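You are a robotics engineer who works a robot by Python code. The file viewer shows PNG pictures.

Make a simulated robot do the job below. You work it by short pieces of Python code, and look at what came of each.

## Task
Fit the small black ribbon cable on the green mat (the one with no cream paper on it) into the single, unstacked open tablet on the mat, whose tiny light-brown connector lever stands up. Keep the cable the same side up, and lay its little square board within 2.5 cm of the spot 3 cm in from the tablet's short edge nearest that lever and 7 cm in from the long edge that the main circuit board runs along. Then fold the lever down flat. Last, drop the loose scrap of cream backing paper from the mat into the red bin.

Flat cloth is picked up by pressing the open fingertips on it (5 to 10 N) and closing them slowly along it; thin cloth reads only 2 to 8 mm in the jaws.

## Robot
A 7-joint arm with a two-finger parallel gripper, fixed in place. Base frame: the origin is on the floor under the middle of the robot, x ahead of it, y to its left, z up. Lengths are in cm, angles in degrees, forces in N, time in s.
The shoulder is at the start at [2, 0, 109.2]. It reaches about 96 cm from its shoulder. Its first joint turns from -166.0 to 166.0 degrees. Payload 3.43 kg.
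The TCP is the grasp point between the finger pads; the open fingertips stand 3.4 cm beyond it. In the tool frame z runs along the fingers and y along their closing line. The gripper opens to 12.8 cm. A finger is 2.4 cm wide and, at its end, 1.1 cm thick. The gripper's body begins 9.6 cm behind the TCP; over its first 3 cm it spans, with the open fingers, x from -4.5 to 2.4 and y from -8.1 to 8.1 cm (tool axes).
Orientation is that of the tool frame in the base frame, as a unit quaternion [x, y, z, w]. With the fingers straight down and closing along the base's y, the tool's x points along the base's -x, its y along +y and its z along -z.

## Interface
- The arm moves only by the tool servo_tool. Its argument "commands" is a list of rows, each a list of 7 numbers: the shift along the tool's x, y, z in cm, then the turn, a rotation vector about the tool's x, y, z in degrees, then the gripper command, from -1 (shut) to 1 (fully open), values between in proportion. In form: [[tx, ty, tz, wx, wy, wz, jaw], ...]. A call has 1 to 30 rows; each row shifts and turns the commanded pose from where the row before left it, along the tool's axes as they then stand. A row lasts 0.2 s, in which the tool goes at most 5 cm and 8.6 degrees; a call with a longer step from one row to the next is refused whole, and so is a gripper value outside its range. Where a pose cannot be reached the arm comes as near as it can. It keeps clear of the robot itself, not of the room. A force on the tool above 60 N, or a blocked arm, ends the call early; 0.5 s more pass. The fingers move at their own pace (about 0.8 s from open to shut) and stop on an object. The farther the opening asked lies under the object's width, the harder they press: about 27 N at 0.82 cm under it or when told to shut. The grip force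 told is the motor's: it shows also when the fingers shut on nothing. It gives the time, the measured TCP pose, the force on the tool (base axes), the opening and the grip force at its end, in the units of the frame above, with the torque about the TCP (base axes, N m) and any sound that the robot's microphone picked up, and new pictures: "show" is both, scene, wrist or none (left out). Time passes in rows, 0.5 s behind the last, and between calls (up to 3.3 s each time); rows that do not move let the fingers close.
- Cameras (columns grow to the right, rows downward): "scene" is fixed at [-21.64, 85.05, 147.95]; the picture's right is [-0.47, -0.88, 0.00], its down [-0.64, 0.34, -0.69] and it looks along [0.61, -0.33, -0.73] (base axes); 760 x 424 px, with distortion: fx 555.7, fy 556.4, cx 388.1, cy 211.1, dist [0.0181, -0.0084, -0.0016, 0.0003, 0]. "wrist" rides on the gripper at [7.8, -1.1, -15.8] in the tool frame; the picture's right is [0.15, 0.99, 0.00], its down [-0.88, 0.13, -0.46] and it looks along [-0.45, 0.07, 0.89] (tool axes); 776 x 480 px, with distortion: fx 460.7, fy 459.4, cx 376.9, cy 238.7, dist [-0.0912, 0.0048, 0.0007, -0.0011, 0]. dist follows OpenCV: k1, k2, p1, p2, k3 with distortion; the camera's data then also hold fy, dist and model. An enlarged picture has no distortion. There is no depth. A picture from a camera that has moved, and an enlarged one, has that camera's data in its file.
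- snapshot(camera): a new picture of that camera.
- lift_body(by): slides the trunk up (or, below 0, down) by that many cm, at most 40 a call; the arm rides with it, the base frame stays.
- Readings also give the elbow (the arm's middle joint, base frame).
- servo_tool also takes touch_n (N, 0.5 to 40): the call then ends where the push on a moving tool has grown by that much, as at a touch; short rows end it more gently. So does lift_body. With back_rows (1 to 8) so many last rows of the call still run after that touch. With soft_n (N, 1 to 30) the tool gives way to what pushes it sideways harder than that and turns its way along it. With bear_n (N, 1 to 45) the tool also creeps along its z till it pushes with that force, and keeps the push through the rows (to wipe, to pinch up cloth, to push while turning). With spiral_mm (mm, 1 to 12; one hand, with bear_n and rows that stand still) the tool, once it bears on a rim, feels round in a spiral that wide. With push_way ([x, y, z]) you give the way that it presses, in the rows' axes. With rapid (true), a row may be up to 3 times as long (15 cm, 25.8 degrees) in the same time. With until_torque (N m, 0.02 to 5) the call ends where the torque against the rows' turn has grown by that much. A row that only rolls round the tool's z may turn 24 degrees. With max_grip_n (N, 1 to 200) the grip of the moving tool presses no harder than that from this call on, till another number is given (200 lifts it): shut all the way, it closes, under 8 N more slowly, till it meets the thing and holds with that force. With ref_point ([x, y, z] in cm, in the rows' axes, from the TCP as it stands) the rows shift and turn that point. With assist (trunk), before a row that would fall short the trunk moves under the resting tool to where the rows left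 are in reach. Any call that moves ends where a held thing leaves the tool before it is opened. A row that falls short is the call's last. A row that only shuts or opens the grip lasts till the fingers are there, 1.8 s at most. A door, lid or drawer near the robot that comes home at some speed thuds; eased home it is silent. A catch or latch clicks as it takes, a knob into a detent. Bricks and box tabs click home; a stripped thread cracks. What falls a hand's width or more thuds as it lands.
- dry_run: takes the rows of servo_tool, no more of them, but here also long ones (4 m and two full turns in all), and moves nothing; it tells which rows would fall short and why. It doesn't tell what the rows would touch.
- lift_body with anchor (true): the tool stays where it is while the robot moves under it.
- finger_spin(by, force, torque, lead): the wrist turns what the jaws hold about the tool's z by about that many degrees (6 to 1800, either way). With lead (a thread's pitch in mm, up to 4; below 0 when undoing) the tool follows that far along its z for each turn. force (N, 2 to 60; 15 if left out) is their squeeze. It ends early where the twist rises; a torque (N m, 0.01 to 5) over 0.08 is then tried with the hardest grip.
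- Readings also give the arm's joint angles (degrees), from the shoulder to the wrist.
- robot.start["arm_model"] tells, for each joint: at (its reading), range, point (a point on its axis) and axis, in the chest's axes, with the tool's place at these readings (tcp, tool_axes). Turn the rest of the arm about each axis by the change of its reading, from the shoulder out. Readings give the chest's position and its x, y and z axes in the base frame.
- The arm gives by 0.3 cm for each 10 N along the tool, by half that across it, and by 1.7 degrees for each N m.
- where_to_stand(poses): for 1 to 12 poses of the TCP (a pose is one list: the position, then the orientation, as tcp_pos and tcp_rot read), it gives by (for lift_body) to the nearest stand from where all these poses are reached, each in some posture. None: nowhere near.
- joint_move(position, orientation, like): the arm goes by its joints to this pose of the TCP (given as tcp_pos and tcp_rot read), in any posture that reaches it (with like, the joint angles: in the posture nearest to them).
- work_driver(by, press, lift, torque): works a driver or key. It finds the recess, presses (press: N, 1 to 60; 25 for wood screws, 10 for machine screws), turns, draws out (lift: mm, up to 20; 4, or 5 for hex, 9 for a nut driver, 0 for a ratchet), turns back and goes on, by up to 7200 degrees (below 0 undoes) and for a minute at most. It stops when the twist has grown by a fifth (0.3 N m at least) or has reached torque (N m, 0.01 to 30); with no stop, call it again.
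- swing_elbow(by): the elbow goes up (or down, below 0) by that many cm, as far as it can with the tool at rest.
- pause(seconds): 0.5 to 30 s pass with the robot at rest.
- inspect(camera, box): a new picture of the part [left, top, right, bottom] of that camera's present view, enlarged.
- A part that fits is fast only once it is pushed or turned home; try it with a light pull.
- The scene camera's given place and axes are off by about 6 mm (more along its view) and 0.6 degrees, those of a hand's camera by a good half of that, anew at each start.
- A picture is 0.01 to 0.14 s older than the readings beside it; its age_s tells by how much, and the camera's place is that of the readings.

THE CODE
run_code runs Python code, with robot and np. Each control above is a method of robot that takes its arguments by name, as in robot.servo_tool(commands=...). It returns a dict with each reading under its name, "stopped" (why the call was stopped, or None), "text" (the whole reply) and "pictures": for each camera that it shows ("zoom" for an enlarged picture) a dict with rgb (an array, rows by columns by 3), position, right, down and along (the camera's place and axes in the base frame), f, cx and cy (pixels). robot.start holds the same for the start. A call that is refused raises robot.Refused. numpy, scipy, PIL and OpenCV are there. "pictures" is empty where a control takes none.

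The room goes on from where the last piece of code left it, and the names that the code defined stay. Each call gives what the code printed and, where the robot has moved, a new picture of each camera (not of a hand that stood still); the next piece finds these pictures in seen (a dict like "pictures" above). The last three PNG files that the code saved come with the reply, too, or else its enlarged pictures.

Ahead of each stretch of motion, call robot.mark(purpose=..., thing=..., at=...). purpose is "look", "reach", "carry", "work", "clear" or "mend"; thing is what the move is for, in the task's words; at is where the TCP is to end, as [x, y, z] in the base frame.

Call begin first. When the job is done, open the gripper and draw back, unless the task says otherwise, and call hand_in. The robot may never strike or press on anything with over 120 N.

Request:
begin()

```text
The code runs in /workdir/runs/start0.
clock: 0.0
tcp_pos: [38.34, 43.07, 104.47]
tcp_rot: [-0.001, 1.0, 0.0, 0.0]
contact_force: [-0.1, 0.5, -0.8]
torque: [0.01, 0.03, -0.02]
width: 12.77
gripper_force: 0.0
joint angles: [-52.4, 32.1, -3.8, 77.2, 2.1, 70.7, 48.5]
elbow: [15.53, 17.37, 137.98]
trunk travel left (down, up): [-15.6, 16.9]
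chest position: [0.06, 0.02, 109.16]
chest axes: [[1.0, 0.0, 0.0], [0.0, 1.0, 0.0], [0.0, 0.0, 1.0]]
at 0 s; pictures: scene, wrist
```

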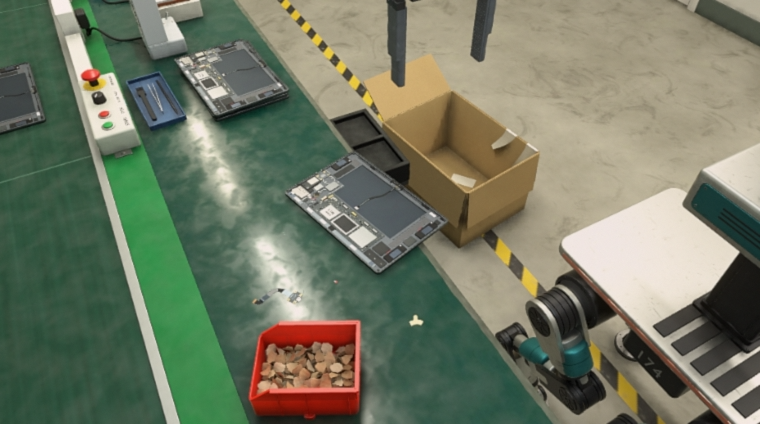

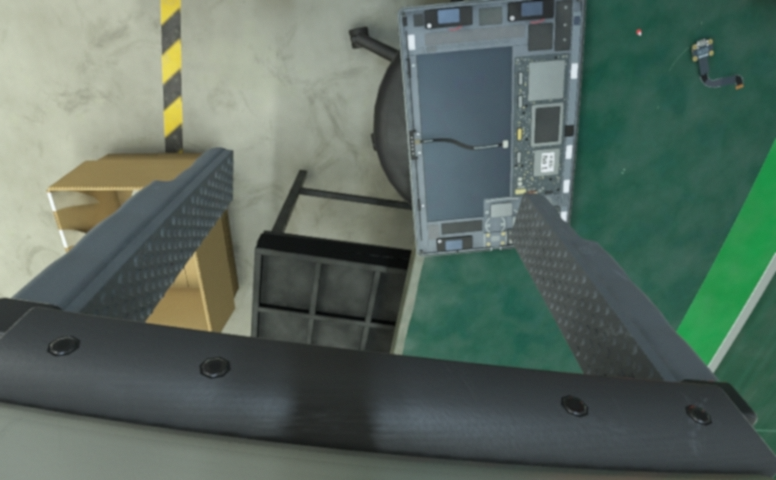

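```python
print(robot.start.keys())
print(robot.start['text'])
print(robot.start['arm_model'])
for k,p in robot.start['pictures'].items():
    print(k,{a:b for a,b in p.items() if a!='rgb'})
a=robot.inspect(camera='scene',box=[275,140,455,280])
b=robot.inspect(camera='scene',box=[235,260,355,330])
c=robot.inspect(camera='wrist',box=[660,20,776,110])
```

```text
dict_keys(['stopped', 'text', 'clock', 'tcp_pos', 'tcp_rot', 'contact_force', 'torque', 'width', 'gripper_force', 'joint angles', 'elbow', 'trunk travel left (down, up)', 'chest position', 'chest axes', 'pictures', 'arm_model'])
clock: 0.0
tcp_pos: [38.34, 43.07, 104.47]
tcp_rot: [-0.001, 1.0, 0.0, 0.0]
contact_force: [-0.1, 0.5, -0.8]
torque: [0.01, 0.03, -0.02]
width: 12.77
gripper_force: 0.0
joint angles: [-52.4, 32.1, -3.8, 77.2, 2.1, 70.7, 48.5]
elbow: [15.53, 17.37, 137.98]
trunk travel left (down, up): [-15.6, 16.9]
chest position: [0.06, 0.02, 109.16]
chest axes: [[1.0, 0.0, 0.0], [0.0, 1.0, 0.0], [0.0, 0.0, 1.0]]
{'at': [-52.37, 32.13, -3.81, 77.25, 2.13, 70.69, 48.45], 'range': [[-164.0, 164.0], [-84.0, 118.0], [-147.0, 147.0], [2.0, 147.0], [-164.0, 164.0], [-115.0, 115.0], [-172.0, 172.0]], 'point': [[2.0, 0.0, -15.0], [2.0, 0.0, 0.0], [5.51, 4.55, 9.15], [15.74, 17.43, 28.57], [23.44, 26.32, 28.27], [38.34, 43.12, 20.39], [38.34, 43.12, 13.39]], 'axis': [[0.0, 0.0, -1.0], [-0.792, 0.6105, 0.0], [0.3247, 0.4213, 0.8468], [-0.756, 0.6537, -0.0353], [0.6261, 0.7062, -0.3307], [-0.7483, 0.6633, -0.0002], [0.0002, -0.0001, -1.0]], 'slides': [False, False, False, False, False, False, False], 'tcp': [38.34, 43.12, -4.71], 'tool_axes': [[-1.0, 0.0001, -0.0002], [0.0001, 1.0, -0.0001], [0.0002, -0.0001, -1.0]]}
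scene {'position': array([-21.64,  85.05, 147.95]), 'right': array([-0.4727, -0.8812,  0.    ]), 'down': array([-0.639 ,  0.3428, -0.6886]), 'along': array([ 0.6068, -0.3255, -0.7251]), 'f': 555.7, 'cx': 388.1, 'cy': 211.1, 'fy': 556.4, 'dist': array([ 0.0181, -0.0084, -0.0016,  0.0003,  0.    ]), 'model': 'radial', 'age_s': 0.099}
wrist {'position': array([ 30.47,  42.09, 120.28]), 'right': array([-1.455e-01,  9.893e-01, -6.000e-04]), 'down': array([0.8805, 0.1298, 0.4559]), 'along': array([ 0.4512,  0.0658, -0.8901]), 'f': 460.7, 'cx': 376.9, 'cy': 238.7, 'fy': 459.4, 'dist': array([-0.0912,  0.0048,  0.0007, -0.0011,  0.    ]), 'model': 'radial', 'age_s': 0.025}
at 0 s; pictures: 002_zoom.png, 003_zoom.png, 004_zoom.png
```

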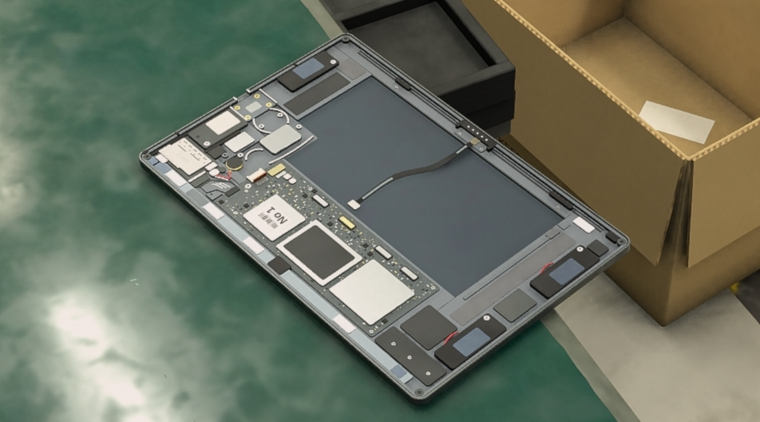

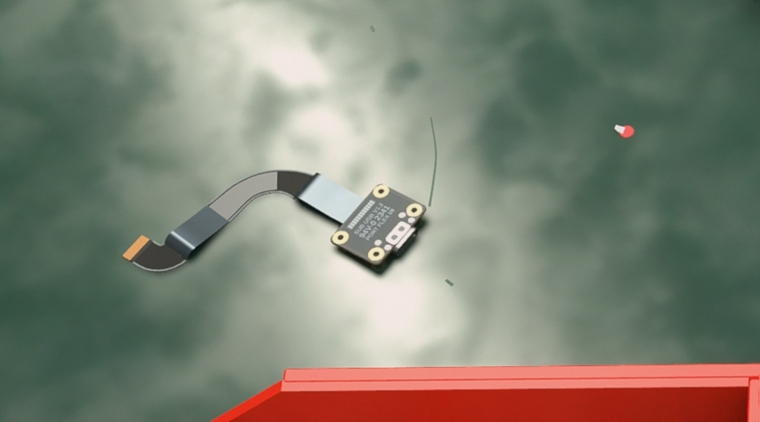

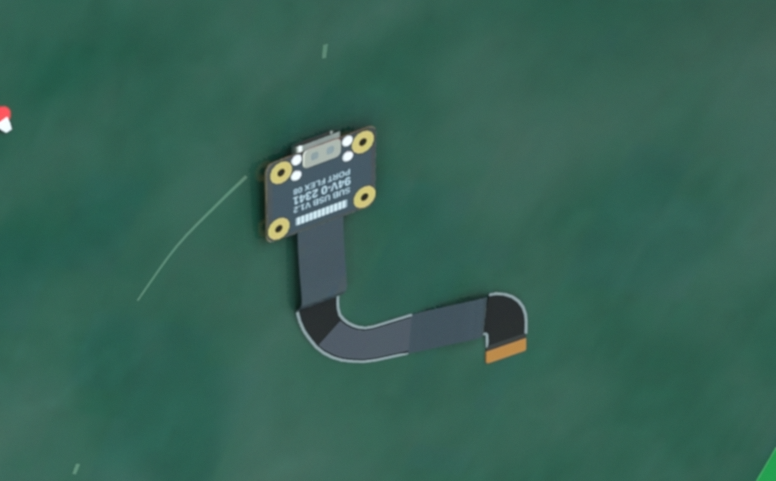

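```python
print({k:v for k,v in c['pictures']['zoom'].items() if k!='rgb'})
print(c['text'])
d=robot.inspect(camera='scene',box=[295,155,365,205])
e=robot.inspect(camera='wrist',box=[465,160,595,260])
f=robot.inspect(camera='scene',box=[386,301,446,341])
```

```text
{'position': array([ 30.47,  42.09, 120.28]), 'right': array([-1.455e-01,  9.893e-01, -6.000e-04]), 'down': array([0.8805, 0.1298, 0.4559]), 'along': array([ 0.4512,  0.0658, -0.8901]), 'f': 2001.6, 'cx': -1203.7, 'cy': 1069.9, 'age_s': 0.025}
4.34 times; it has an f, cx and cy of its own
at 0 s; pictures: 005_zoom.png, 006_zoom.png, 007_zoom.png
```

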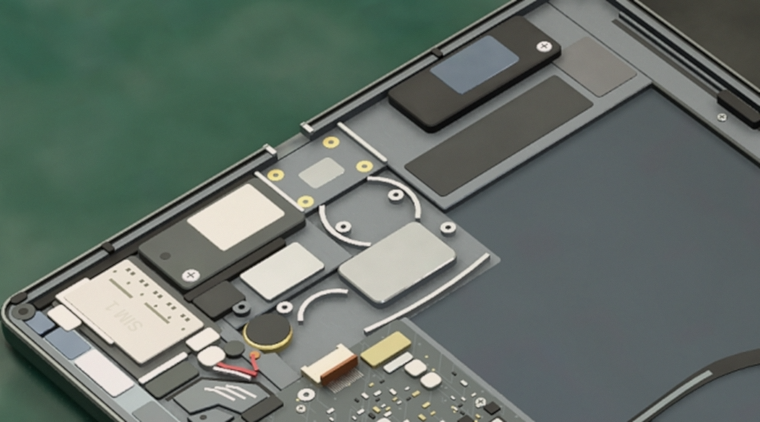

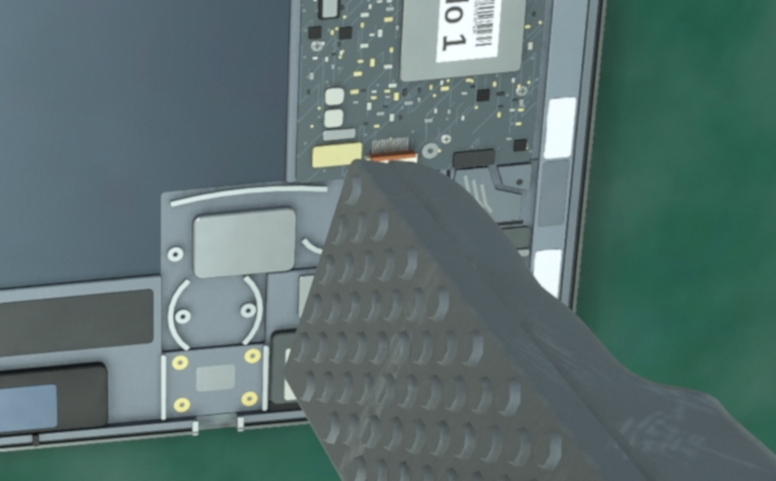

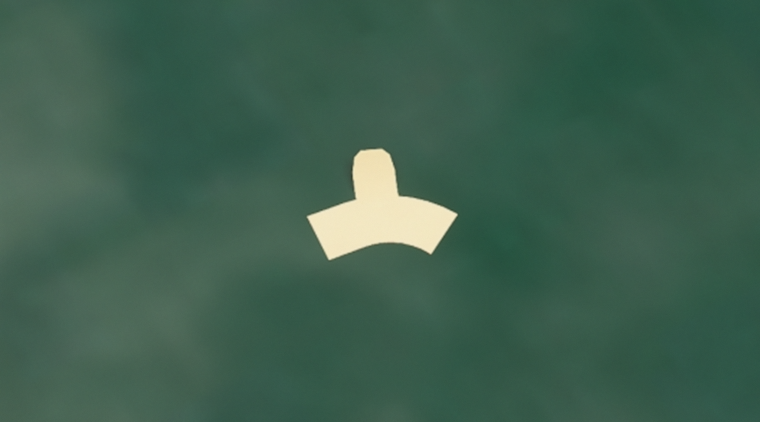

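```python
import cv2
from scipy.spatial.transform import Rotation as R
from PIL import Image
np.set_printoptions(precision=3,suppress=True,linewidth=150)
def Z(r): return r['pictures']['zoom']
def ray(p,uv):
    u,v=uv
    fx=p['f'];fy=p.get('fy',fx)
    if p.get('dist') is not None:
        K=np.array([[fx,0,p['cx']],[0,fy,p['cy']],[0,0,1.]])
        x,y=cv2.undistortPoints(np.array([[[u,v]]],float),K,np.array(p['dist']))[0,0]
    else:
        x=(u-p['cx'])/fx;y=(v-p['cy'])/fy
    d=np.array(p['along'])+x*np.array(p['right'])+y*np.array(p['down'])
    return np.array(p['position'],float),d/np.linalg.norm(d)
def onz(p,uv,z):
    o,d=ray(p,uv);return o+d*(z-o[2])/d[2]
def tri(*obs):
    A=np.zeros((3,3));B=np.zeros(3);rs=[]
    for p,uv in obs:
        o,d=ray(p,uv);M=np.eye(3)-np.outer(d,d);A+=M;B+=M@o;rs.append((o,M))
    X=np.linalg.solve(A,B)
    return X,[round(float(np.linalg.norm(M@(X-o))),3) for o,M in rs]
def proj(p,X):
    q=np.array(X,float)-p['position'];z=q@p['along'];x=q@p['right']/z;y=q@p['down']/z
    if p.get('dist') is not None:
        k1,k2,p1,p2,k3=p['dist'];r2=x*x+y*y;s=1+k1*r2+k2*r2*r2+k3*r2**3
        x,y=x*s+2*p1*x*y+p2*(r2+2*x*x),y*s+p1*(r2+2*y*y)+2*p2*x*y
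    return np.array([p['cx']+p['f']*x,p['cy']+p.get('fy',p['f'])*y])
S0=robot.start['pictures']['scene'];W0=robot.start['pictures']['wrist']
Za,Zb,Zc,Zd,Ze,Zf=[Z(x) for x in (a,b,c,d,e,f)]
for s,w in [((414,210),(281,173)),((376,254),(363,141)),((340,238),(364,196)),((381,191),(278,229)),((135,248),(506,351)),((431,118),(138,300)),((430,205),(246,177)),((449,283),(325,51)),((628,131),(3,113)),((372,28),(76,469)),((317,174),(298,310)),((299,198),(338,296)),((208,207),(409,353)),((227,221),(412,315)),((171,230),(484,338)),((193,247),(488,297)),((277,171),(320,346))]:
    print(s,w,tri((Zb,s),(Zc,w)))
print()
for s,w in [((331,142),(182,405)),((365,166),(180,362)),((305,202),(252,356)),((275,175),(249,399)),((448,228),(175,254)),((396,195),(183,316)),((343,227),(248,310)),((306,394),(430,151)),((356,357),(371,156)),((322,378),(416,153))]:
    print(s,w,tri((Zd,s),(Ze,w)))
g=robot.inspect(camera='wrist',box=[380,0,620,270])
h=robot.inspect(camera='scene',box=[316,188,340,206])
```

```text
(414, 210) (281, 173) (array([28.801, 72.891, 75.616]), [0.631, 0.631])
(376, 254) (363, 141) (array([27.998, 74.265, 75.604]), [0.631, 0.631])
(340, 238) (364, 196) (array([28.96 , 74.887, 75.492]), [0.641, 0.641])
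(381, 191) (278, 229) (array([29.812, 73.411, 75.526]), [0.642, 0.642])
(135, 248) (506, 351) (array([31.368, 79.66 , 75.18 ]), [0.641, 0.641])
(431, 118) (138, 300) (array([31.554, 71.315, 75.287]), [0.652, 0.652])
(430, 205) (246, 177) (array([28.963, 72.413, 75.319]), [0.63, 0.63])
(449, 283) (325, 51) (array([26.536, 72.896, 75.285]), [0.612, 0.612])
(628, 131) (3, 113) (array([28.579, 66.873, 75.494]), [0.645, 0.645])
(372, 28) (76, 469) (array([35.086, 71.576, 75.271]), [0.696, 0.696])
(317, 174) (298, 310) (array([31.231, 74.688, 75.367]), [0.627, 0.627])
(299, 198) (338, 296) (array([30.817, 75.393, 75.31 ]), [0.585, 0.585])
(208, 207) (409, 353) (array([31.696, 77.57 , 75.215]), [0.62, 0.62])
(227, 221) (412, 315) (array([30.993, 77.261, 75.237]), [0.658, 0.658])
(171, 230) (484, 338) (array([31.175, 78.696, 75.6  ]), [0.621, 0.621])
(193, 247) (488, 297) (array([30.406, 78.362, 75.593]), [0.63, 0.63])
(277, 171) (320, 346) (array([31.853, 75.57 , 75.294]), [0.641, 0.641])

(331, 142) (182, 405) (array([52.741, 58.233, 75.686]), [0.852, 0.852])
(365, 166) (180, 362) (array([51.614, 57.884, 75.733]), [0.848, 0.848])
(305, 202) (252, 356) (array([51.252, 59.527, 75.647]), [0.842, 0.842])
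(275, 175) (249, 399) (array([52.384, 59.772, 75.629]), [0.85, 0.85])
(448, 228) (175, 254) (array([48.919, 57.063, 75.755]), [0.829, 0.829])
(396, 195) (183, 316) (array([50.436, 57.649, 75.732]), [0.84, 0.84])
(343, 227) (248, 310) (array([50.09 , 59.105, 75.681]), [0.837, 0.837])
(306, 394) (430, 151) (array([45.609, 61.959, 75.841]), [0.791, 0.791])
(356, 357) (371, 156) (array([45.854, 60.625, 76.098]), [0.825, 0.825])
(322, 378) (416, 153) (array([45.612, 61.551, 76.126]), [0.799, 0.799])
at 0 s; pictures: 008_zoom.png, 009_zoom.png
```

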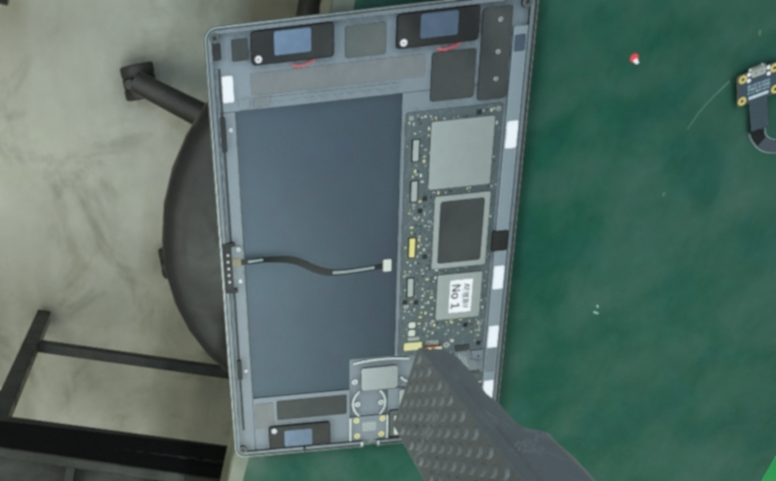

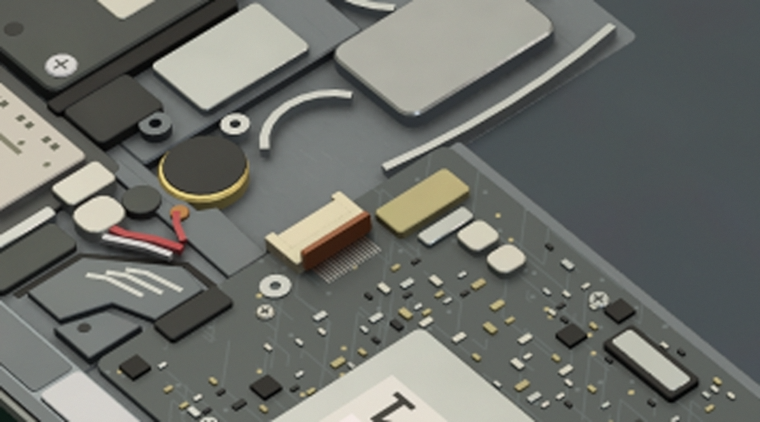

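```python
Zg,Zh=Z(g),Z(h)
F1=Z(robot.inspect(camera='scene',box=[365,10,515,95]))
F2=Z(robot.inspect(camera='wrist',box=[140,130,280,230]))
B1=Z(robot.inspect(camera='scene',box=[220,270,470,424]))
```

```text
at 0 s; pictures: 010_zoom.png, 011_zoom.png, 012_zoom.png
```

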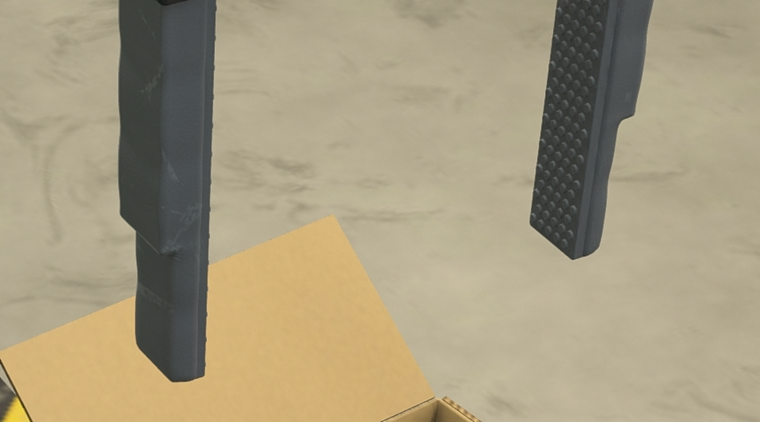

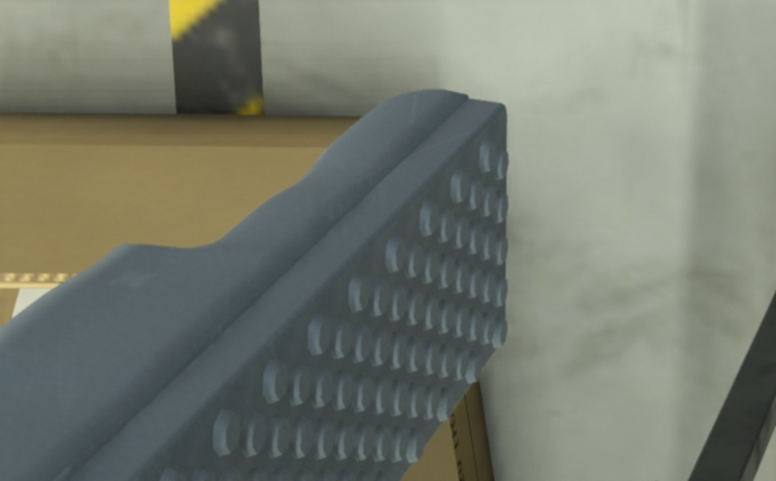

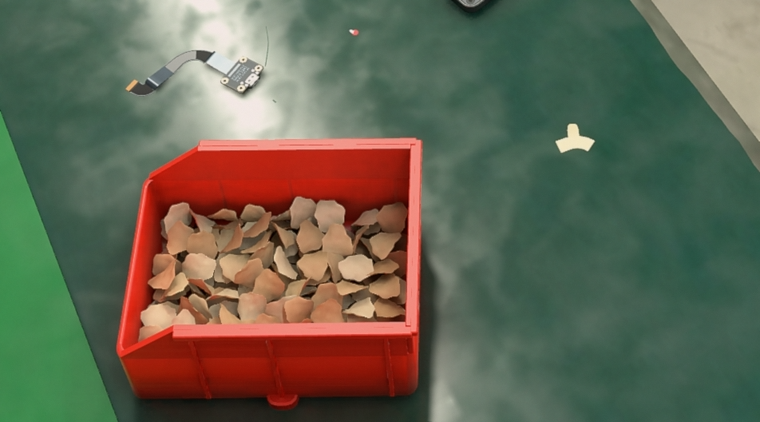

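```python
tcp0=np.array(robot.start['tcp_pos']);R0=R.from_quat(robot.start['tcp_rot'])
for sx in (1,-1):
  for sy in (1,-1):
    X=tcp0+R0.apply([1.2*sx,6.39*sy,3.4]);print(sx,sy,X,proj(F1,X),proj(F2,X),proj(Ze,X))
zm=75.3
print('tablet corners')
for s,w in [((346,33),(234,458)),((634,243),(204,28))]:
    print(tri((Za,s),(Zg,w)))
for s in [(346,33),(634,243),(420,403),(135,156)]: print(onz(Za,s,76.0))
for w in [(234,458),(204,28),(537,0),(498,400)]: print(onz(Zg,w,76.0))
print('scrap',[onz(Zf,s,zm) for s in [(307,216),(329,260),(431,254),(458,214),(372,149),(378,198)]])
for zz in (81,82,83):
    print('bin',zz,[onz(B1,s,zz) for s in [(199,141),(422,139),(419,334),(173,337)]])
print([onz(B1,s,zm) for s in [(135,398),(415,395)]])
am=robot.start['arm_model']
def fk(q,chz=109.16):
    Rr=np.eye(3);t=np.zeros(3);pts=[]
    for i in range(7):
        p=np.array(am['point'][i]);ax=np.array(am['axis'][i]);ax=ax/np.linalg.norm(ax)
        pts.append(Rr@p+t+[0.06,0.02,chz])
        Ri=R.from_rotvec(ax*np.radians(q[i]-am['at'][i])).as_matrix()
        t=Rr@(p-Ri@p)+t;Rr=Rr@Ri
    return Rr@np.array(am['tcp'])+t+[0.06,0.02,chz],Rr@np.array(am['tool_axes']).T,pts
for e4 in (2,10,15,20,30,40,50,77):
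    q=list(am['at']);q[3]=e4;_,_,pts=fk(q);print(e4,np.linalg.norm(pts[5]-pts[1]))
```

```text
1 1 [ 37.127  49.458 101.07 ] [244.028 401.786] [1835.898  320.245] [319.926 176.098]
1 -1 [ 37.153  36.678 101.07 ] [603.169 288.211] [496.296 134.904] [-1031.969   -10.944]
-1 1 [ 39.527  49.462 101.07 ] [203.702 360.917] [1769.113  538.648] [252.528 396.505]
-1 -1 [ 39.553  36.682 101.07 ] [558.767 251.209] [496.478 371.631] [-1031.785   227.955]
tablet corners
(array([55.529, 50.569, 75.741]), [0.882, 0.882])
(array([30.521, 44.297, 76.676]), [0.623, 0.623])
[56.296 50.992 76.   ]
[31.424 44.389 76.   ]
[27.02  60.739 76.   ]
[51.974 67.412 76.   ]
[54.563 49.953 76.   ]
[30.123 43.839 76.   ]
[26.468 60.128 76.   ]
[48.005 65.657 76.   ]
scrap [array([17.32 , 60.539, 75.3  ]), array([16.537, 60.624, 75.3  ]), array([15.933, 59.289, 75.3  ]), array([16.322, 58.608, 75.3  ]), array([17.855, 59.149, 75.3  ]), array([17.098, 59.488, 75.3  ])]
bin 81 [array([22.858, 78.468, 81.   ]), array([17.592, 68.4  , 81.   ]), array([ 8.248, 73.162, 81.   ]), array([13.491, 83.246, 81.   ])]
bin 82 [array([22.193, 78.566, 82.   ]), array([17.006, 68.649, 82.   ]), array([ 7.802, 73.34 , 82.   ]), array([12.967, 83.273, 82.   ])]
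bin 83 [array([21.529, 78.665, 83.   ]), array([16.42 , 68.898, 83.   ]), array([ 7.355, 73.517, 83.   ]), array([12.442, 83.3  , 83.   ])]
[array([14.384, 85.799, 75.3  ]), array([ 8.067, 73.707, 75.3  ])]
2 71.10830241828633
10 71.35120386328641
15 71.32653272578875
20 71.16611407778906
30 70.43951441455383
40 69.17693810578679
50 67.38800031990554
77 60.04824326545659
at 0 s; pictures: none, as the robot has not moved
```

```python
from scipy.optimize import least_squares
from scipy.spatial.transform import Slerp
OBS=[] # (cam, pic, uv, id)
KNOWN={}
def add(cam,p,dic):
    for k,uv in dic.items(): OBS.append((cam,{a:b for a,b in p.items() if a!='rgb'},uv,k))
add('s',Zb,dict(h1=(414,210),h2=(376,254),h3=(340,238),h4=(381,191),tip=(135,248),sc1=(431,118),sc2=(430,205),m1=(449,283),m2=(372,28)))
add('w',Zc,dict(h1=(281,173),h2=(363,141),h3=(364,196),h4=(278,229),tip=(506,351),sc1=(138,300),sc2=(246,177),m1=(325,51),m2=(76,469)))
add('s',Zd,dict(g1=(331,142),g2=(365,166),g3=(305,202),g4=(275,175),b1=(448,228),b2=(396,195),b3=(343,227),b4=(306,394)))
add('w',Ze,dict(g1=(182,405),g2=(180,362),g3=(252,356),g4=(249,399),b1=(175,254),b2=(183,316),b3=(248,310),b4=(430,151)))
add('s',Za,dict(k1=(393,343),k2=(409,357),k3=(429,373),k4=(487,318),k5=(580,249)))
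add('w',Zg,dict(k1=(497,80),k2=(499,51),k3=(501,19),k4=(403,43),k5=(258,59)))
for sx in (1,-1):
  for sy in (1,-1): KNOWN[f'f0{sx}{sy}']=tcp0+R0.apply([1.2*sx,6.43*sy,3.4])
add('s',F1,{'f011':(205,376),'f01-1':(573,259),'f0-1-1':(530,224)})
add('w',F2,{'f01-1':(506,103),'f0-1-1':(503,342)})
add('w',Ze,{'f011':(355,159),'f0-11':(286,374)})
CAL={'s':np.zeros(6),'w':np.zeros(6)}
def cor(cam,p,c=None):
    c=CAL[cam] if c is None else c
    M=np.array([p['right'],p['down'],p['along']]).T
    M2=M@R.from_rotvec(np.radians(c[3:])).as_matrix()
    q=dict(p);q['position']=np.array(p['position'])+M@c[:3];q['right'],q['down'],q['along']=M2.T
    return q
MATPTS=['sc1','sc2','m1','m2']
MATZ=[None]
def bundle(verbose=True):
    ids=sorted({o[3] for o in OBS if o[3] not in KNOWN and sum(x[3]==o[3] for x in OBS)>1})
    X0=[tri(*[(cor(o[0],o[1]),o[2]) for o in OBS if o[3]==i])[0] for i in ids]
    use=[o for o in OBS if o[3] in ids or o[3] in KNOWN]
    def res(x):
        c={'s':x[:6],'w':x[6:12]};P=dict(zip(ids,x[13:].reshape(-1,3)));r=[]
        r+=list(x[:6]/[.5,.5,.8,.5,.5,.5])+list(x[6:12]/[.3,.3,.45,.3,.3,.3])
        for cam,p,uv,k in use:
            o,d=ray(cor(cam,p,c[cam]),uv);X=KNOWN[k] if k in KNOWN else P[k]
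            e=(X-o)-d*((X-o)@d);s=0.05 if k in KNOWN else 0.01+0.0003*np.linalg.norm(X-o)
            r+=list(e/s)
        for k in MATPTS:
            if k in P: r.append((P[k][2]-x[12])/0.02)
        if MATZ[0] is not None: r.append((x[12]-MATZ[0])/0.04)
        return np.array(r)
    s=least_squares(res,np.r_[CAL['s'],CAL['w'],75.3,np.ravel(X0)],loss='soft_l1')
    CAL['s'],CAL['w']=s.x[:6],s.x[6:12]
    P=dict(zip(ids,s.x[13:].reshape(-1,3)))
    if verbose:
        print(CAL,'mat',s.x[12],'cost',s.cost)
        rr=np.linalg.norm(s.fun[12:12+3*len(use)].reshape(-1,3),axis=1)
        print('big',[(o[0],o[3],round(e,1)) for o,e in zip(use,rr) if e>1.5])
        for k in ids: print(k,P[k])
    return P,s.x[12]
P,zm=bundle()
def ori(phi,t,roll=0):
    ph,tt=np.radians(phi),np.radians(t);d=np.array([np.cos(ph),np.sin(ph),0]);up=np.array([0,0,1.])
    z=np.sin(tt)*d-np.cos(tt)*up;x=-np.cos(tt)*d-np.sin(tt)*up
    return R.from_matrix(np.array([x,np.cross(z,x),z]).T)*R.from_rotvec([np.radians(roll),0,0])
def jaw(w): return float(np.clip(w/12.8*2-1,-1,1))
def rows_from(p0,r0,poses):
    out=[]
    for p,r,j in poses:
        out.append([float(v) for v in (*r0.inv().apply(p-p0),*np.degrees((r0.inv()*r).as_rotvec()),j)]);p0,r0=p,r
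    return out
def seg(p0,r0,p1,r1,j0,j1,n,ease=True,bulge=(0,0,0)):
    sl=Slerp([0,1],R.concatenate([r0,r1]));out=[]
    for i in range(1,n+1):
        s=i/n
        if ease: s=0.5*s+0.5*(3*s*s-2*s**3)
        out.append((p0+(p1-p0)*s+4*s*(1-s)*np.array(bulge),sl(min(s,1)),j0+(j1-j0)*s))
    return out
CORNER=np.array([1.2,0,3.4])
bc=(P['h1']+P['h2']+P['h3']+P['h4'])/4;dv=(P['h3']+P['h4']-P['h1']-P['h2'])/2;wv=(P['h2']+P['h3']-P['h1']-P['h4'])/2
print(bc,dv,wv,np.degrees(np.arctan2(dv[1],dv[0])),np.degrees(np.arctan2(wv[1],wv[0]))-90)
for t in (18,22,25,28):
    rg=ori(30,t);pg=np.array([bc[0],bc[1],zm])-rg.apply(CORNER)
    rr=robot.dry_run(commands=rows_from(tcp0,R0,[(pg+[0,0,7],rg,0),(pg,rg,0)]));print(t,rr['text'])
```

```text
{'s': array([ 0.24 ,  0.037,  1.5  , -0.274,  0.612,  0.113]), 'w': array([-0.22 ,  0.174,  0.266, -0.115,  0.05 , -0.245])} mat 75.14289577005088 cost 6.683884068428144
big []
b1 [48.578 56.354 75.537]
b2 [50.046 56.926 75.566]
b3 [49.686 58.364 75.543]
b4 [45.275 61.206 75.679]
g1 [52.276 57.492 75.592]
g2 [51.186 57.152 75.602]
g3 [50.81  58.775 75.547]
g4 [51.904 59.01  75.56 ]
h1 [28.654 72.086 75.467]
h2 [27.855 73.441 75.469]
h3 [28.805 74.045 75.374]
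h4 [29.652 72.59  75.392]
k1 [30.598 59.184 75.751]
k2 [29.286 58.837 75.748]
k3 [27.859 58.427 75.739]
k4 [29.661 53.825 75.78 ]
k5 [31.509 46.63  75.838]
m1 [26.412 72.101 75.14 ]
m2 [34.863 70.749 75.144]
sc1 [31.379 70.515 75.142]
sc2 [28.818 71.622 75.146]
tip [31.172 78.712 75.15 ]
[28.741 73.04  75.425] [ 0.974  0.554 -0.085] [-0.823  1.405 -0.008] 29.640069158013215 30.35360672669782
18 would fall short: row 1, 2 (row 1: the arm is stretched; short by 1.2 cm and 1.0 degrees; no clear posture reaches the last pose from here; it does with the tool turned by [25.0, 14.0, 9.0] degrees about the base axes; with assist the robot looks for a place from which the rows are in reach)
22 every row is in reach
25 every row is in reach
28 every row is in reach
at 0 s; pictures: scene, wrist
```

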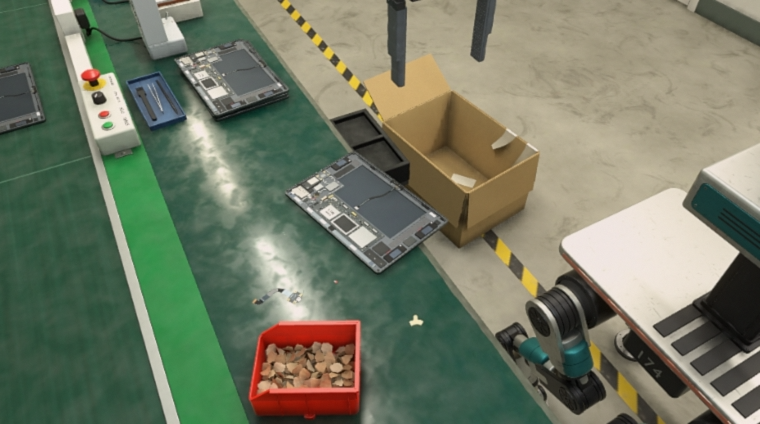

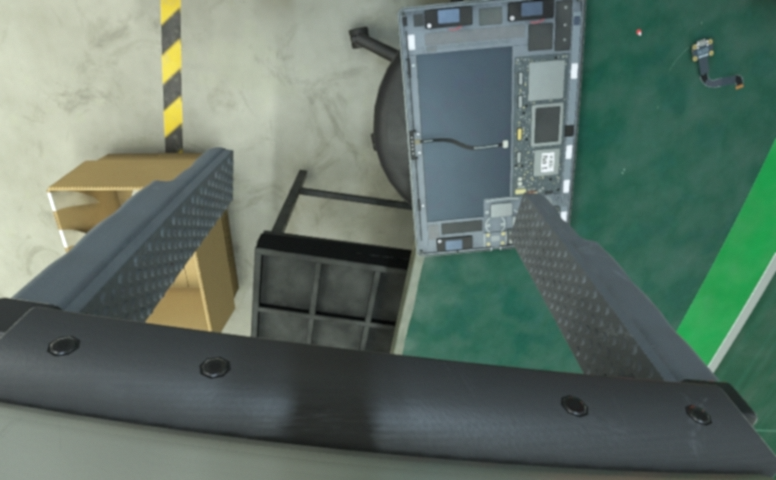

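```python
T=23
rg=ori(30,T);dg=np.array([np.cos(np.radians(30)),np.sin(np.radians(30)),0])
pg=np.array([bc[0],bc[1],zm])-0.35*dg-rg.apply(CORNER)
for phi in (85,95,105,115):
    rp=ori(phi,T);pp=np.array([49.6,58.9,75.8])-rp.apply(CORNER)
    print(phi,robot.dry_run(commands=rows_from(tcp0,R0,[(pg,rg,0),(pp+[0,0,4],rp,0),(pp,rp,0)]))['text'])
LAST=[robot.start]
def cur(): return np.array(LAST[0]['tcp_pos'],float),R.from_quat(LAST[0]['tcp_rot'])
def go(poses,frm=None,**kw):
    p,r=cur() if frm is None else frm
    o=robot.servo_tool(commands=rows_from(p,r,poses),**kw);LAST[0]=o
    print(o['text']);p,r=cur()
    print('err',p-poses[-1][0],np.degrees((r*poses[-1][1].inv()).as_rotvec()),'corner',p+r.apply(CORNER))
    return o
robot.mark(purpose='reach',thing='small black ribbon cable',at=[float(v) for v in pg])
pre=pg+[0,0,4.5]
o=go(seg(tcp0,R0,pre,rg,1,jaw(4.0),12,bulge=(0,1,3)))
```

```text
85 every row is in reach
95 every row is in reach
105 every row is in reach
115 would fall short: row 2, 3 (row 2: the arm is stretched; short by 0.8 cm and 2.0 degrees; no clear posture reaches the last pose from here; it does with the tool turned by [6.0, -13.0, -6.0] degrees about the base axes; with assist the robot looks for a place from which the rows are in reach)
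clock: 3.0
tcp_pos: [28.23, 72.76, 83.29]
tcp_rot: [-0.254, 0.946, 0.05, 0.193]
contact_force: [0.2, 0.5, 0.3]
torque: [0.01, 0.01, 0.0]
width: 4.01
gripper_force: 0.1
joint angles: [-76.6, 76.9, -4.5, 31.3, -14.5, 56.6, 52.6]
elbow: [10.37, 34.67, 113.66]
joints allow a turn about the tool's z of: [130.0, -230.0]
trunk travel left (down, up): [-15.6, 16.9]
chest position: [0.06, 0.02, 109.16]
chest axes: [[1.0, 0.0, 0.0], [0.0, 1.0, 0.0], [0.0, 0.0, 1.0]]
err [-0.014  0.006  0.049] [-0.166 -0.107  0.019] corner [28.431 72.862 79.691]
at 3 s; pictures: scene, wrist
```

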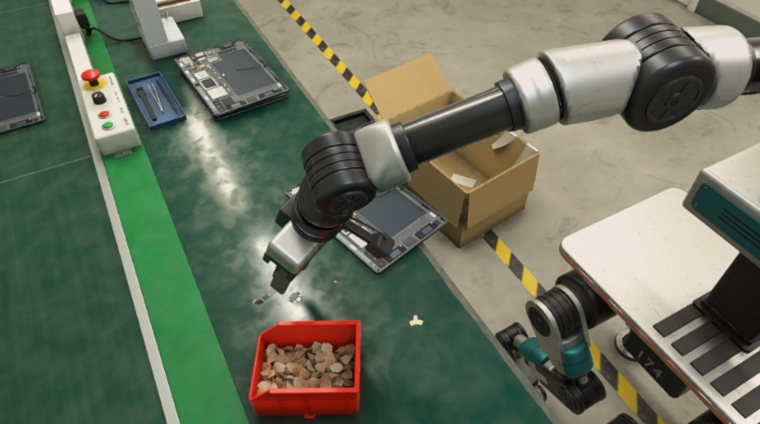

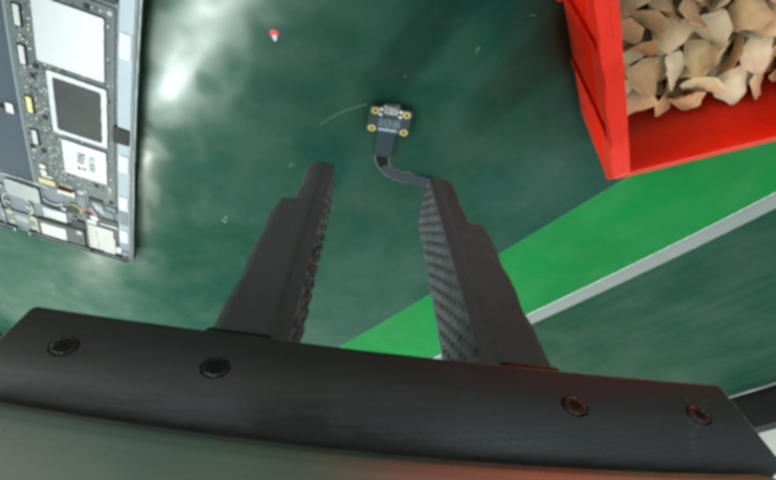

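```python
W1=seen['wrist'];S1=seen['scene']
Z1=Z(robot.inspect(camera='wrist',box=[280,65,480,195]))
Z2=Z(robot.inspect(camera='wrist',box=[0,160,160,270]))
Z3=Z(robot.inspect(camera='wrist',box=[345,90,435,150]))
for k in ['h1','h2','h3','h4','sc1','sc2','m1','m2']: print(k,proj(cor('w',Z1),P[k]))
for k in ['g1','g2','g3','g4','b1','b2','b3','b4']: print(k,proj(cor('w',Z2),P[k]))
p1,r1=cur()
for sx in (1,-1):
  for sy in (1,-1): print(sx,sy,proj(cor('w',Z1),p1+r1.apply([1.2*sx,2.05*sy,3.4])))
```

```text
h1 [353.397 169.763]
h2 [468.408 186.942]
h3 [457.551 250.548]
h4 [339.145 233.492]
sc1 [151.442 220.862]
sc2 [320.529 144.886]
m1 [462.447  40.063]
m2 [ 45.938 371.6  ]
g1 [ 52.085 271.122]
g2 [ 32.149 227.347]
g3 [152.969 259.098]
g4 [161.312 299.651]
b1 [-15.535 108.35 ]
b2 [ 21.698 180.692]
b3 [131.232 210.64 ]
b4 [375.318 150.301]
1 1 [559.548 422.737]
1 -1 [220.899 373.78 ]
-1 1 [521.843 600.271]
-1 -1 [200.277 556.272]
at 3 s; pictures: 024_zoom.png, 025_zoom.png, 026_zoom.png
```

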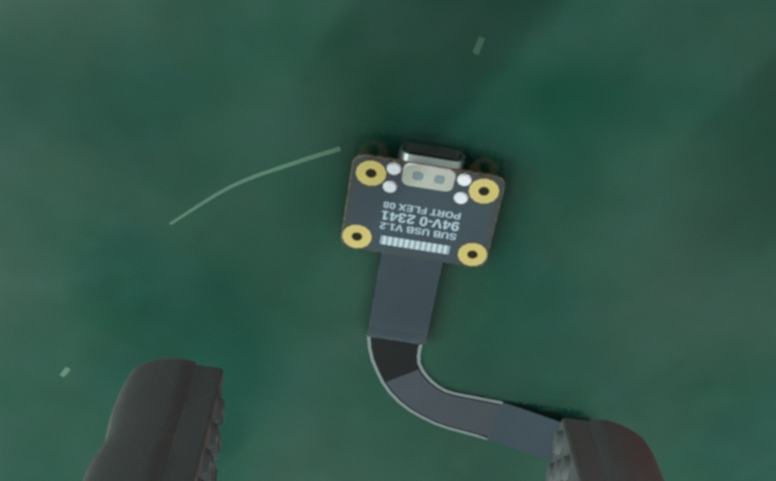

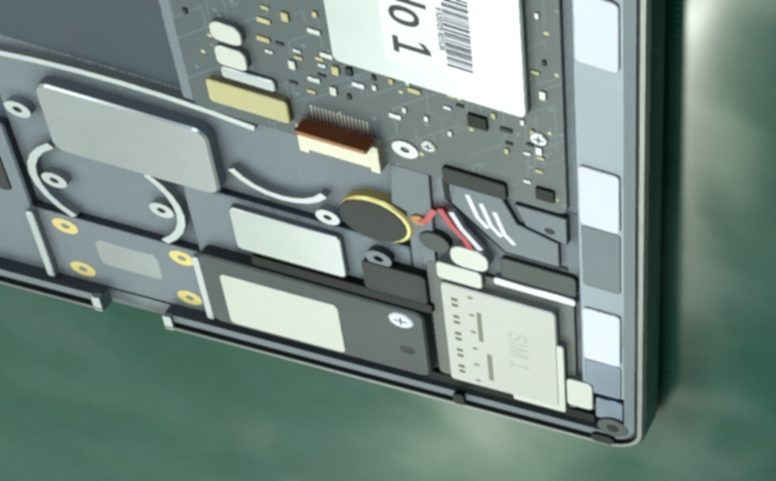

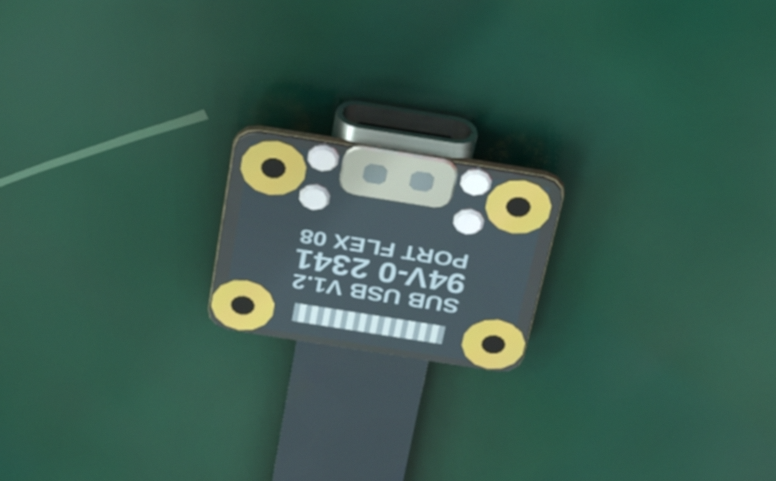

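```python
add('w',Z1,dict(sc1=(171,223),sc2=(340,149),m1=(478,45),m2=(65,372)))
add('w',Z3,dict(h1=(273,168),h2=(518,207),h3=(493,344),h4=(242,305)))
add('w',Z2,dict(g1=(83,269),g2=(65,226),g3=(181,258),g4=(189,297),b1=(17,107),b2=(53,180),b3=(161,210),b4=(404,149),n1=(400,321),n2=(538,140),n3=(327,217),n4=(611,427)))
add('s',Zd,dict(n1=(191,274),n3=(284,308),n4=(22,311)))
for sy in (1,-1): KNOWN[f'f11{sy}']=p1+r1.apply([1.2,2.05*sy,3.4])
add('w',Z1,{'f111':(561,418),'f11-1':(222,368)})
P,zm=bundle()
bc=(P['h1']+P['h2']+P['h3']+P['h4'])/4;dv=(P['h3']+P['h4']-P['h1']-P['h2'])/2;wv=(P['h2']+P['h3']-P['h1']-P['h4'])/2
print(bc,dv,wv,np.degrees(np.arctan2(dv[1],dv[0])),np.degrees(np.arctan2(wv[1],wv[0]))-90)
print([onz(cor('w',Z3),uv,z) for uv,z in [((237,124),P['h1'][2]),((568,175),P['h1'][2]),((520,375),P['h3'][2]),((205,327),P['h3'][2])]])
```

```text
{'s': array([ 0.406, -0.162,  0.768, -0.507,  0.396,  0.256]), 'w': array([-0.25 ,  0.151,  0.192, -0.269,  0.091, -0.121])} mat 74.81699705367647 cost 11.648189875935104
big [('s', 'f011', np.float64(1.9)), ('w', 'f011', np.float64(1.7))]
b1 [48.865 56.539 75.141]
b2 [50.353 57.122 75.181]
b3 [49.989 58.577 75.168]
b4 [45.525 61.443 75.31 ]
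g1 [52.623 57.699 75.185]
g2 [51.525 57.362 75.189]
g3 [51.123 58.986 75.18 ]
g4 [52.237 59.221 75.173]
h1 [28.742 72.427 75.156]
h2 [27.944 73.791 75.173]
h3 [28.906 74.401 75.083]
h4 [29.75  72.941 75.08 ]
k1 [30.681 59.397 75.423]
k2 [29.356 59.046 75.421]
k3 [27.914 58.633 75.411]
k4 [29.726 53.988 75.441]
k5 [31.581 46.725 75.474]
m1 [26.488 72.434 74.817]
m2 [35.006 71.085 74.816]
n1 [49.94  62.226 75.449]
n3 [48.285 60.744 75.177]
n4 [50.763 65.828 75.348]
sc1 [31.487 70.848 74.815]
sc2 [28.905 71.978 74.82 ]
tip [31.298 79.128 74.841]
[28.835 73.39  75.123] [ 0.985  0.562 -0.083] [-0.821  1.412  0.01 ] 29.712263156222594 30.16078788781641
[array([28.634, 72.057, 75.156]), array([27.575, 73.886, 75.156]), array([28.989, 74.704, 75.083]), array([30.048, 72.862, 75.083])]
at 3 s; pictures: none, as the robot has not moved
```

```python
def at(corner,r): return np.array(corner,float)-r.apply(CORNER)
cg=np.array([28.82,73.38,zm])-0.3*dg
j=jaw(4.0)
p,r=cur()
poses=seg(p,r,at(cg+[0,0,0.4],rg),rg,j,j,9)
poses+=[(at(cg+[0,0,0.4-0.07*i],rg),rg,j) for i in range(1,12)]
o=go(poses,touch_n=2.0)
Z4=Z(robot.inspect(camera='wrist',box=[300,120,460,220]))
Z5=Z(robot.inspect(camera='scene',box=[245,265,335,320]))
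```

```text
clock: 6.7
tcp_pos: [28.53, 73.31, 78.5]
tcp_rot: [-0.253, 0.947, 0.051, 0.191]
contact_force: [0.0, -0.9, -0.4]
torque: [0.0, 0.03, 0.04]
width: 4.01
gripper_force: 0.0
joint angles: [-76.1, 85.3, -4.4, 21.8, -14.3, 57.6, 52.3]
elbow: [11.02, 35.18, 108.5]
joints allow a turn about the tool's z of: [120.0, -230.0]
trunk travel left (down, up): [-15.6, 16.9]
chest position: [0.06, 0.02, 109.15]
chest axes: [[1.0, 0.0, 0.0], [0.0, 1.0, 0.0], [0.0, 0.0, 1.0]]
stopped in row 15: the force on the tool changed by as much as was asked; the commanded pose now lies on the row's line, as far along as the tool got
err [0.164 0.192 0.454] [-0.1    0.167 -0.085] corner [28.714 73.415 74.901]
at 7 s; pictures: scene, wrist, 028_zoom.png, 029_zoom.png
```

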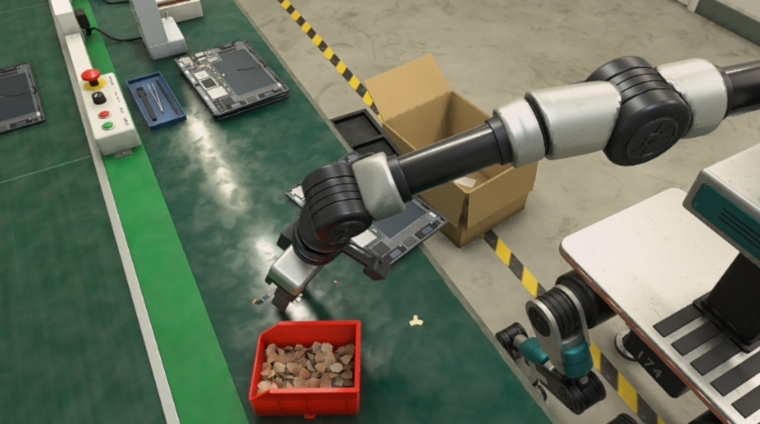

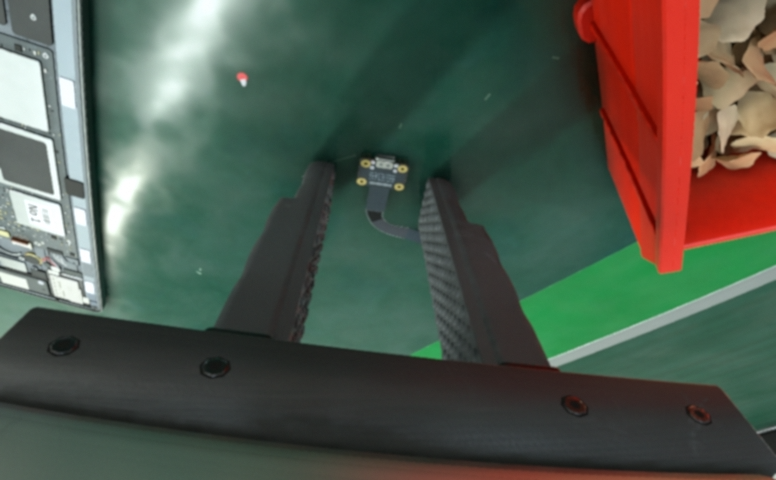

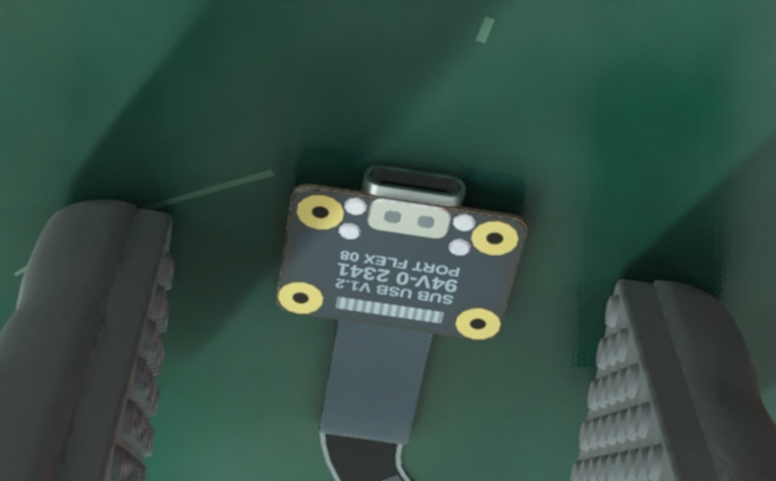

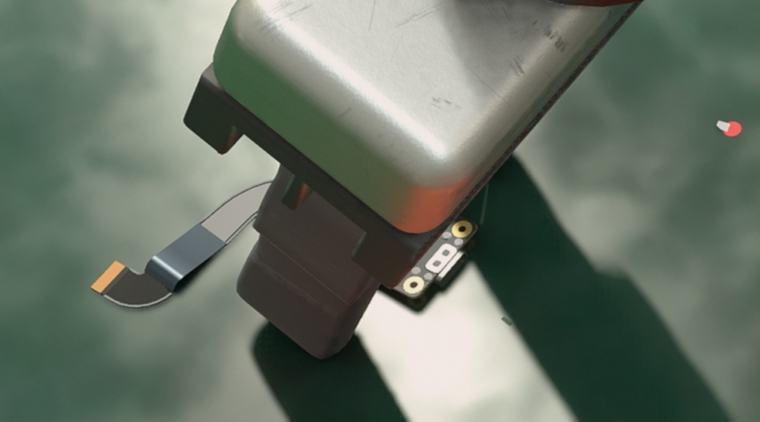

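```python
add('w',Z4,dict(h1=(320,212),h2=(495,238),h3=(478,323),h4=(301,298),sc2=(273,174),m1=(485,30),sc1=(16,272)))
P,zm=bundle()
p2,r2=cur()
for y in (2.05,3.1): print(proj(cor('s',Z5),p2+r2.apply([1.2,y,3.4])),proj(cor('s',Z5),p2+r2.apply([-1.2,y,3.4])))
bc=(P['h1']+P['h2']+P['h3']+P['h4'])/4
print('board in tool',r2.inv().apply(bc-p2),(bc-(p2+r2.apply(CORNER)))@dg)
Z6=Z(robot.inspect(camera='wrist',box=[0,210,110,290]))
```

```text
{'s': array([ 3.282, -0.054,  1.177, -0.326, -1.484,  0.112]), 'w': array([-0.511, -0.311,  0.133, -1.499,  0.851, -0.925])} mat 75.06099310638665 cost 49.74578218891357
big [('s', 'm2', np.float64(1.6)), ('s', 'k5', np.float64(1.6)), ('s', 'f011', np.float64(2.4)), ('s', 'f01-1', np.float64(1.6)), ('s', 'f0-1-1', np.float64(1.6)), ('w', 'f01-1', np.float64(1.7)), ('w', 'f0-1-1', np.float64(1.6)), ('w', 'f0-11', np.float64(2.5)), ('w', 'sc1', np.float64(2.2)), ('w', 'sc2', np.float64(1.6)), ('w', 'h4', np.float64(1.7)), ('w', 'f111', np.float64(2.0)), ('w', 'h3', np.float64(1.7)), ('w', 'sc2', np.float64(1.5)), ('w', 'sc1', np.float64(1.5))]
b1 [49.161 56.984 75.366]
b2 [50.641 57.596 75.433]
b3 [50.243 59.04  75.435]
b4 [45.696 61.807 75.559]
g1 [52.909 58.217 75.473]
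g2 [51.813 57.859 75.458]
g3 [51.373 59.472 75.466]
g4 [52.487 59.73  75.476]
h1 [28.698 72.335 75.397]
h2 [27.877 73.671 75.416]
h3 [28.823 74.298 75.344]
h4 [29.692 72.874 75.34 ]
k1 [30.87  59.409 75.544]
k2 [29.556 59.03  75.523]
k3 [28.127 58.587 75.492]
k4 [30.02  54.004 75.486]
k5 [32.008 46.804 75.445]
m1 [26.457 72.289 75.056]
m2 [34.977 71.173 75.061]
n1 [50.138 62.669 75.738]
n3 [48.506 61.161 75.434]
n4 [50.897 66.28  75.685]
sc1 [31.475 70.834 75.062]
sc2 [28.875 71.903 75.064]
tip [31.133 79.088 75.153]
[349.844 335.247] [257.954 259.87 ]
[315.793 373.194] [223.327 297.214]
board in tool [ 1.025 -0.134  2.96 ] -0.009231169213864375
at 7 s; pictures: 031_zoom.png
```

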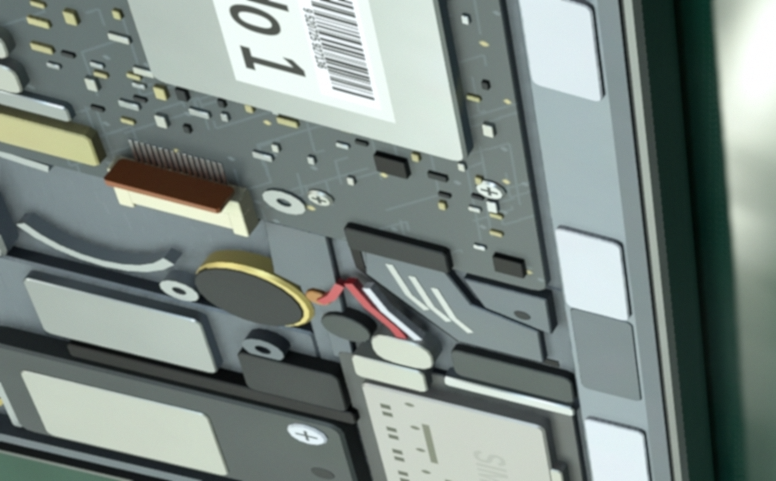

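```python
o=robot.servo_tool(commands=[[0,0,0,0,0,0,-1],[0,0,0,0,0,0,-1]],max_grip_n=10)
LAST[0]=o;print(o['text'])
Z7=Z(robot.inspect(camera='wrist',box=[300,120,460,220]))
Z8=Z(robot.inspect(camera='scene',box=[245,265,335,320]))
```

```text
clock: 9.1
tcp_pos: [28.39, 73.18, 78.6]
tcp_rot: [-0.253, 0.947, 0.051, 0.191]
contact_force: [-0.2, 0.3, 0.3]
mean force: [-0.09, -0.01, 0.41]
torque: [0.03, 0.0, 0.03]
width: 2.03
gripper_force: 7.9
joint angles: [-76.1, 84.8, -4.4, 22.8, -14.3, 57.1, 52.5]
elbow: [10.96, 35.16, 108.75]
joints allow a turn about the tool's z of: [120.0, -230.0]
trunk travel left (down, up): [-15.6, 16.9]
chest position: [0.06, 0.02, 109.16]
chest axes: [[1.0, 0.0, 0.0], [0.0, 1.0, 0.0], [0.0, 0.0, 1.0]]
at 9 s; pictures: scene, wrist, 033_zoom.png, 034_zoom.png
```

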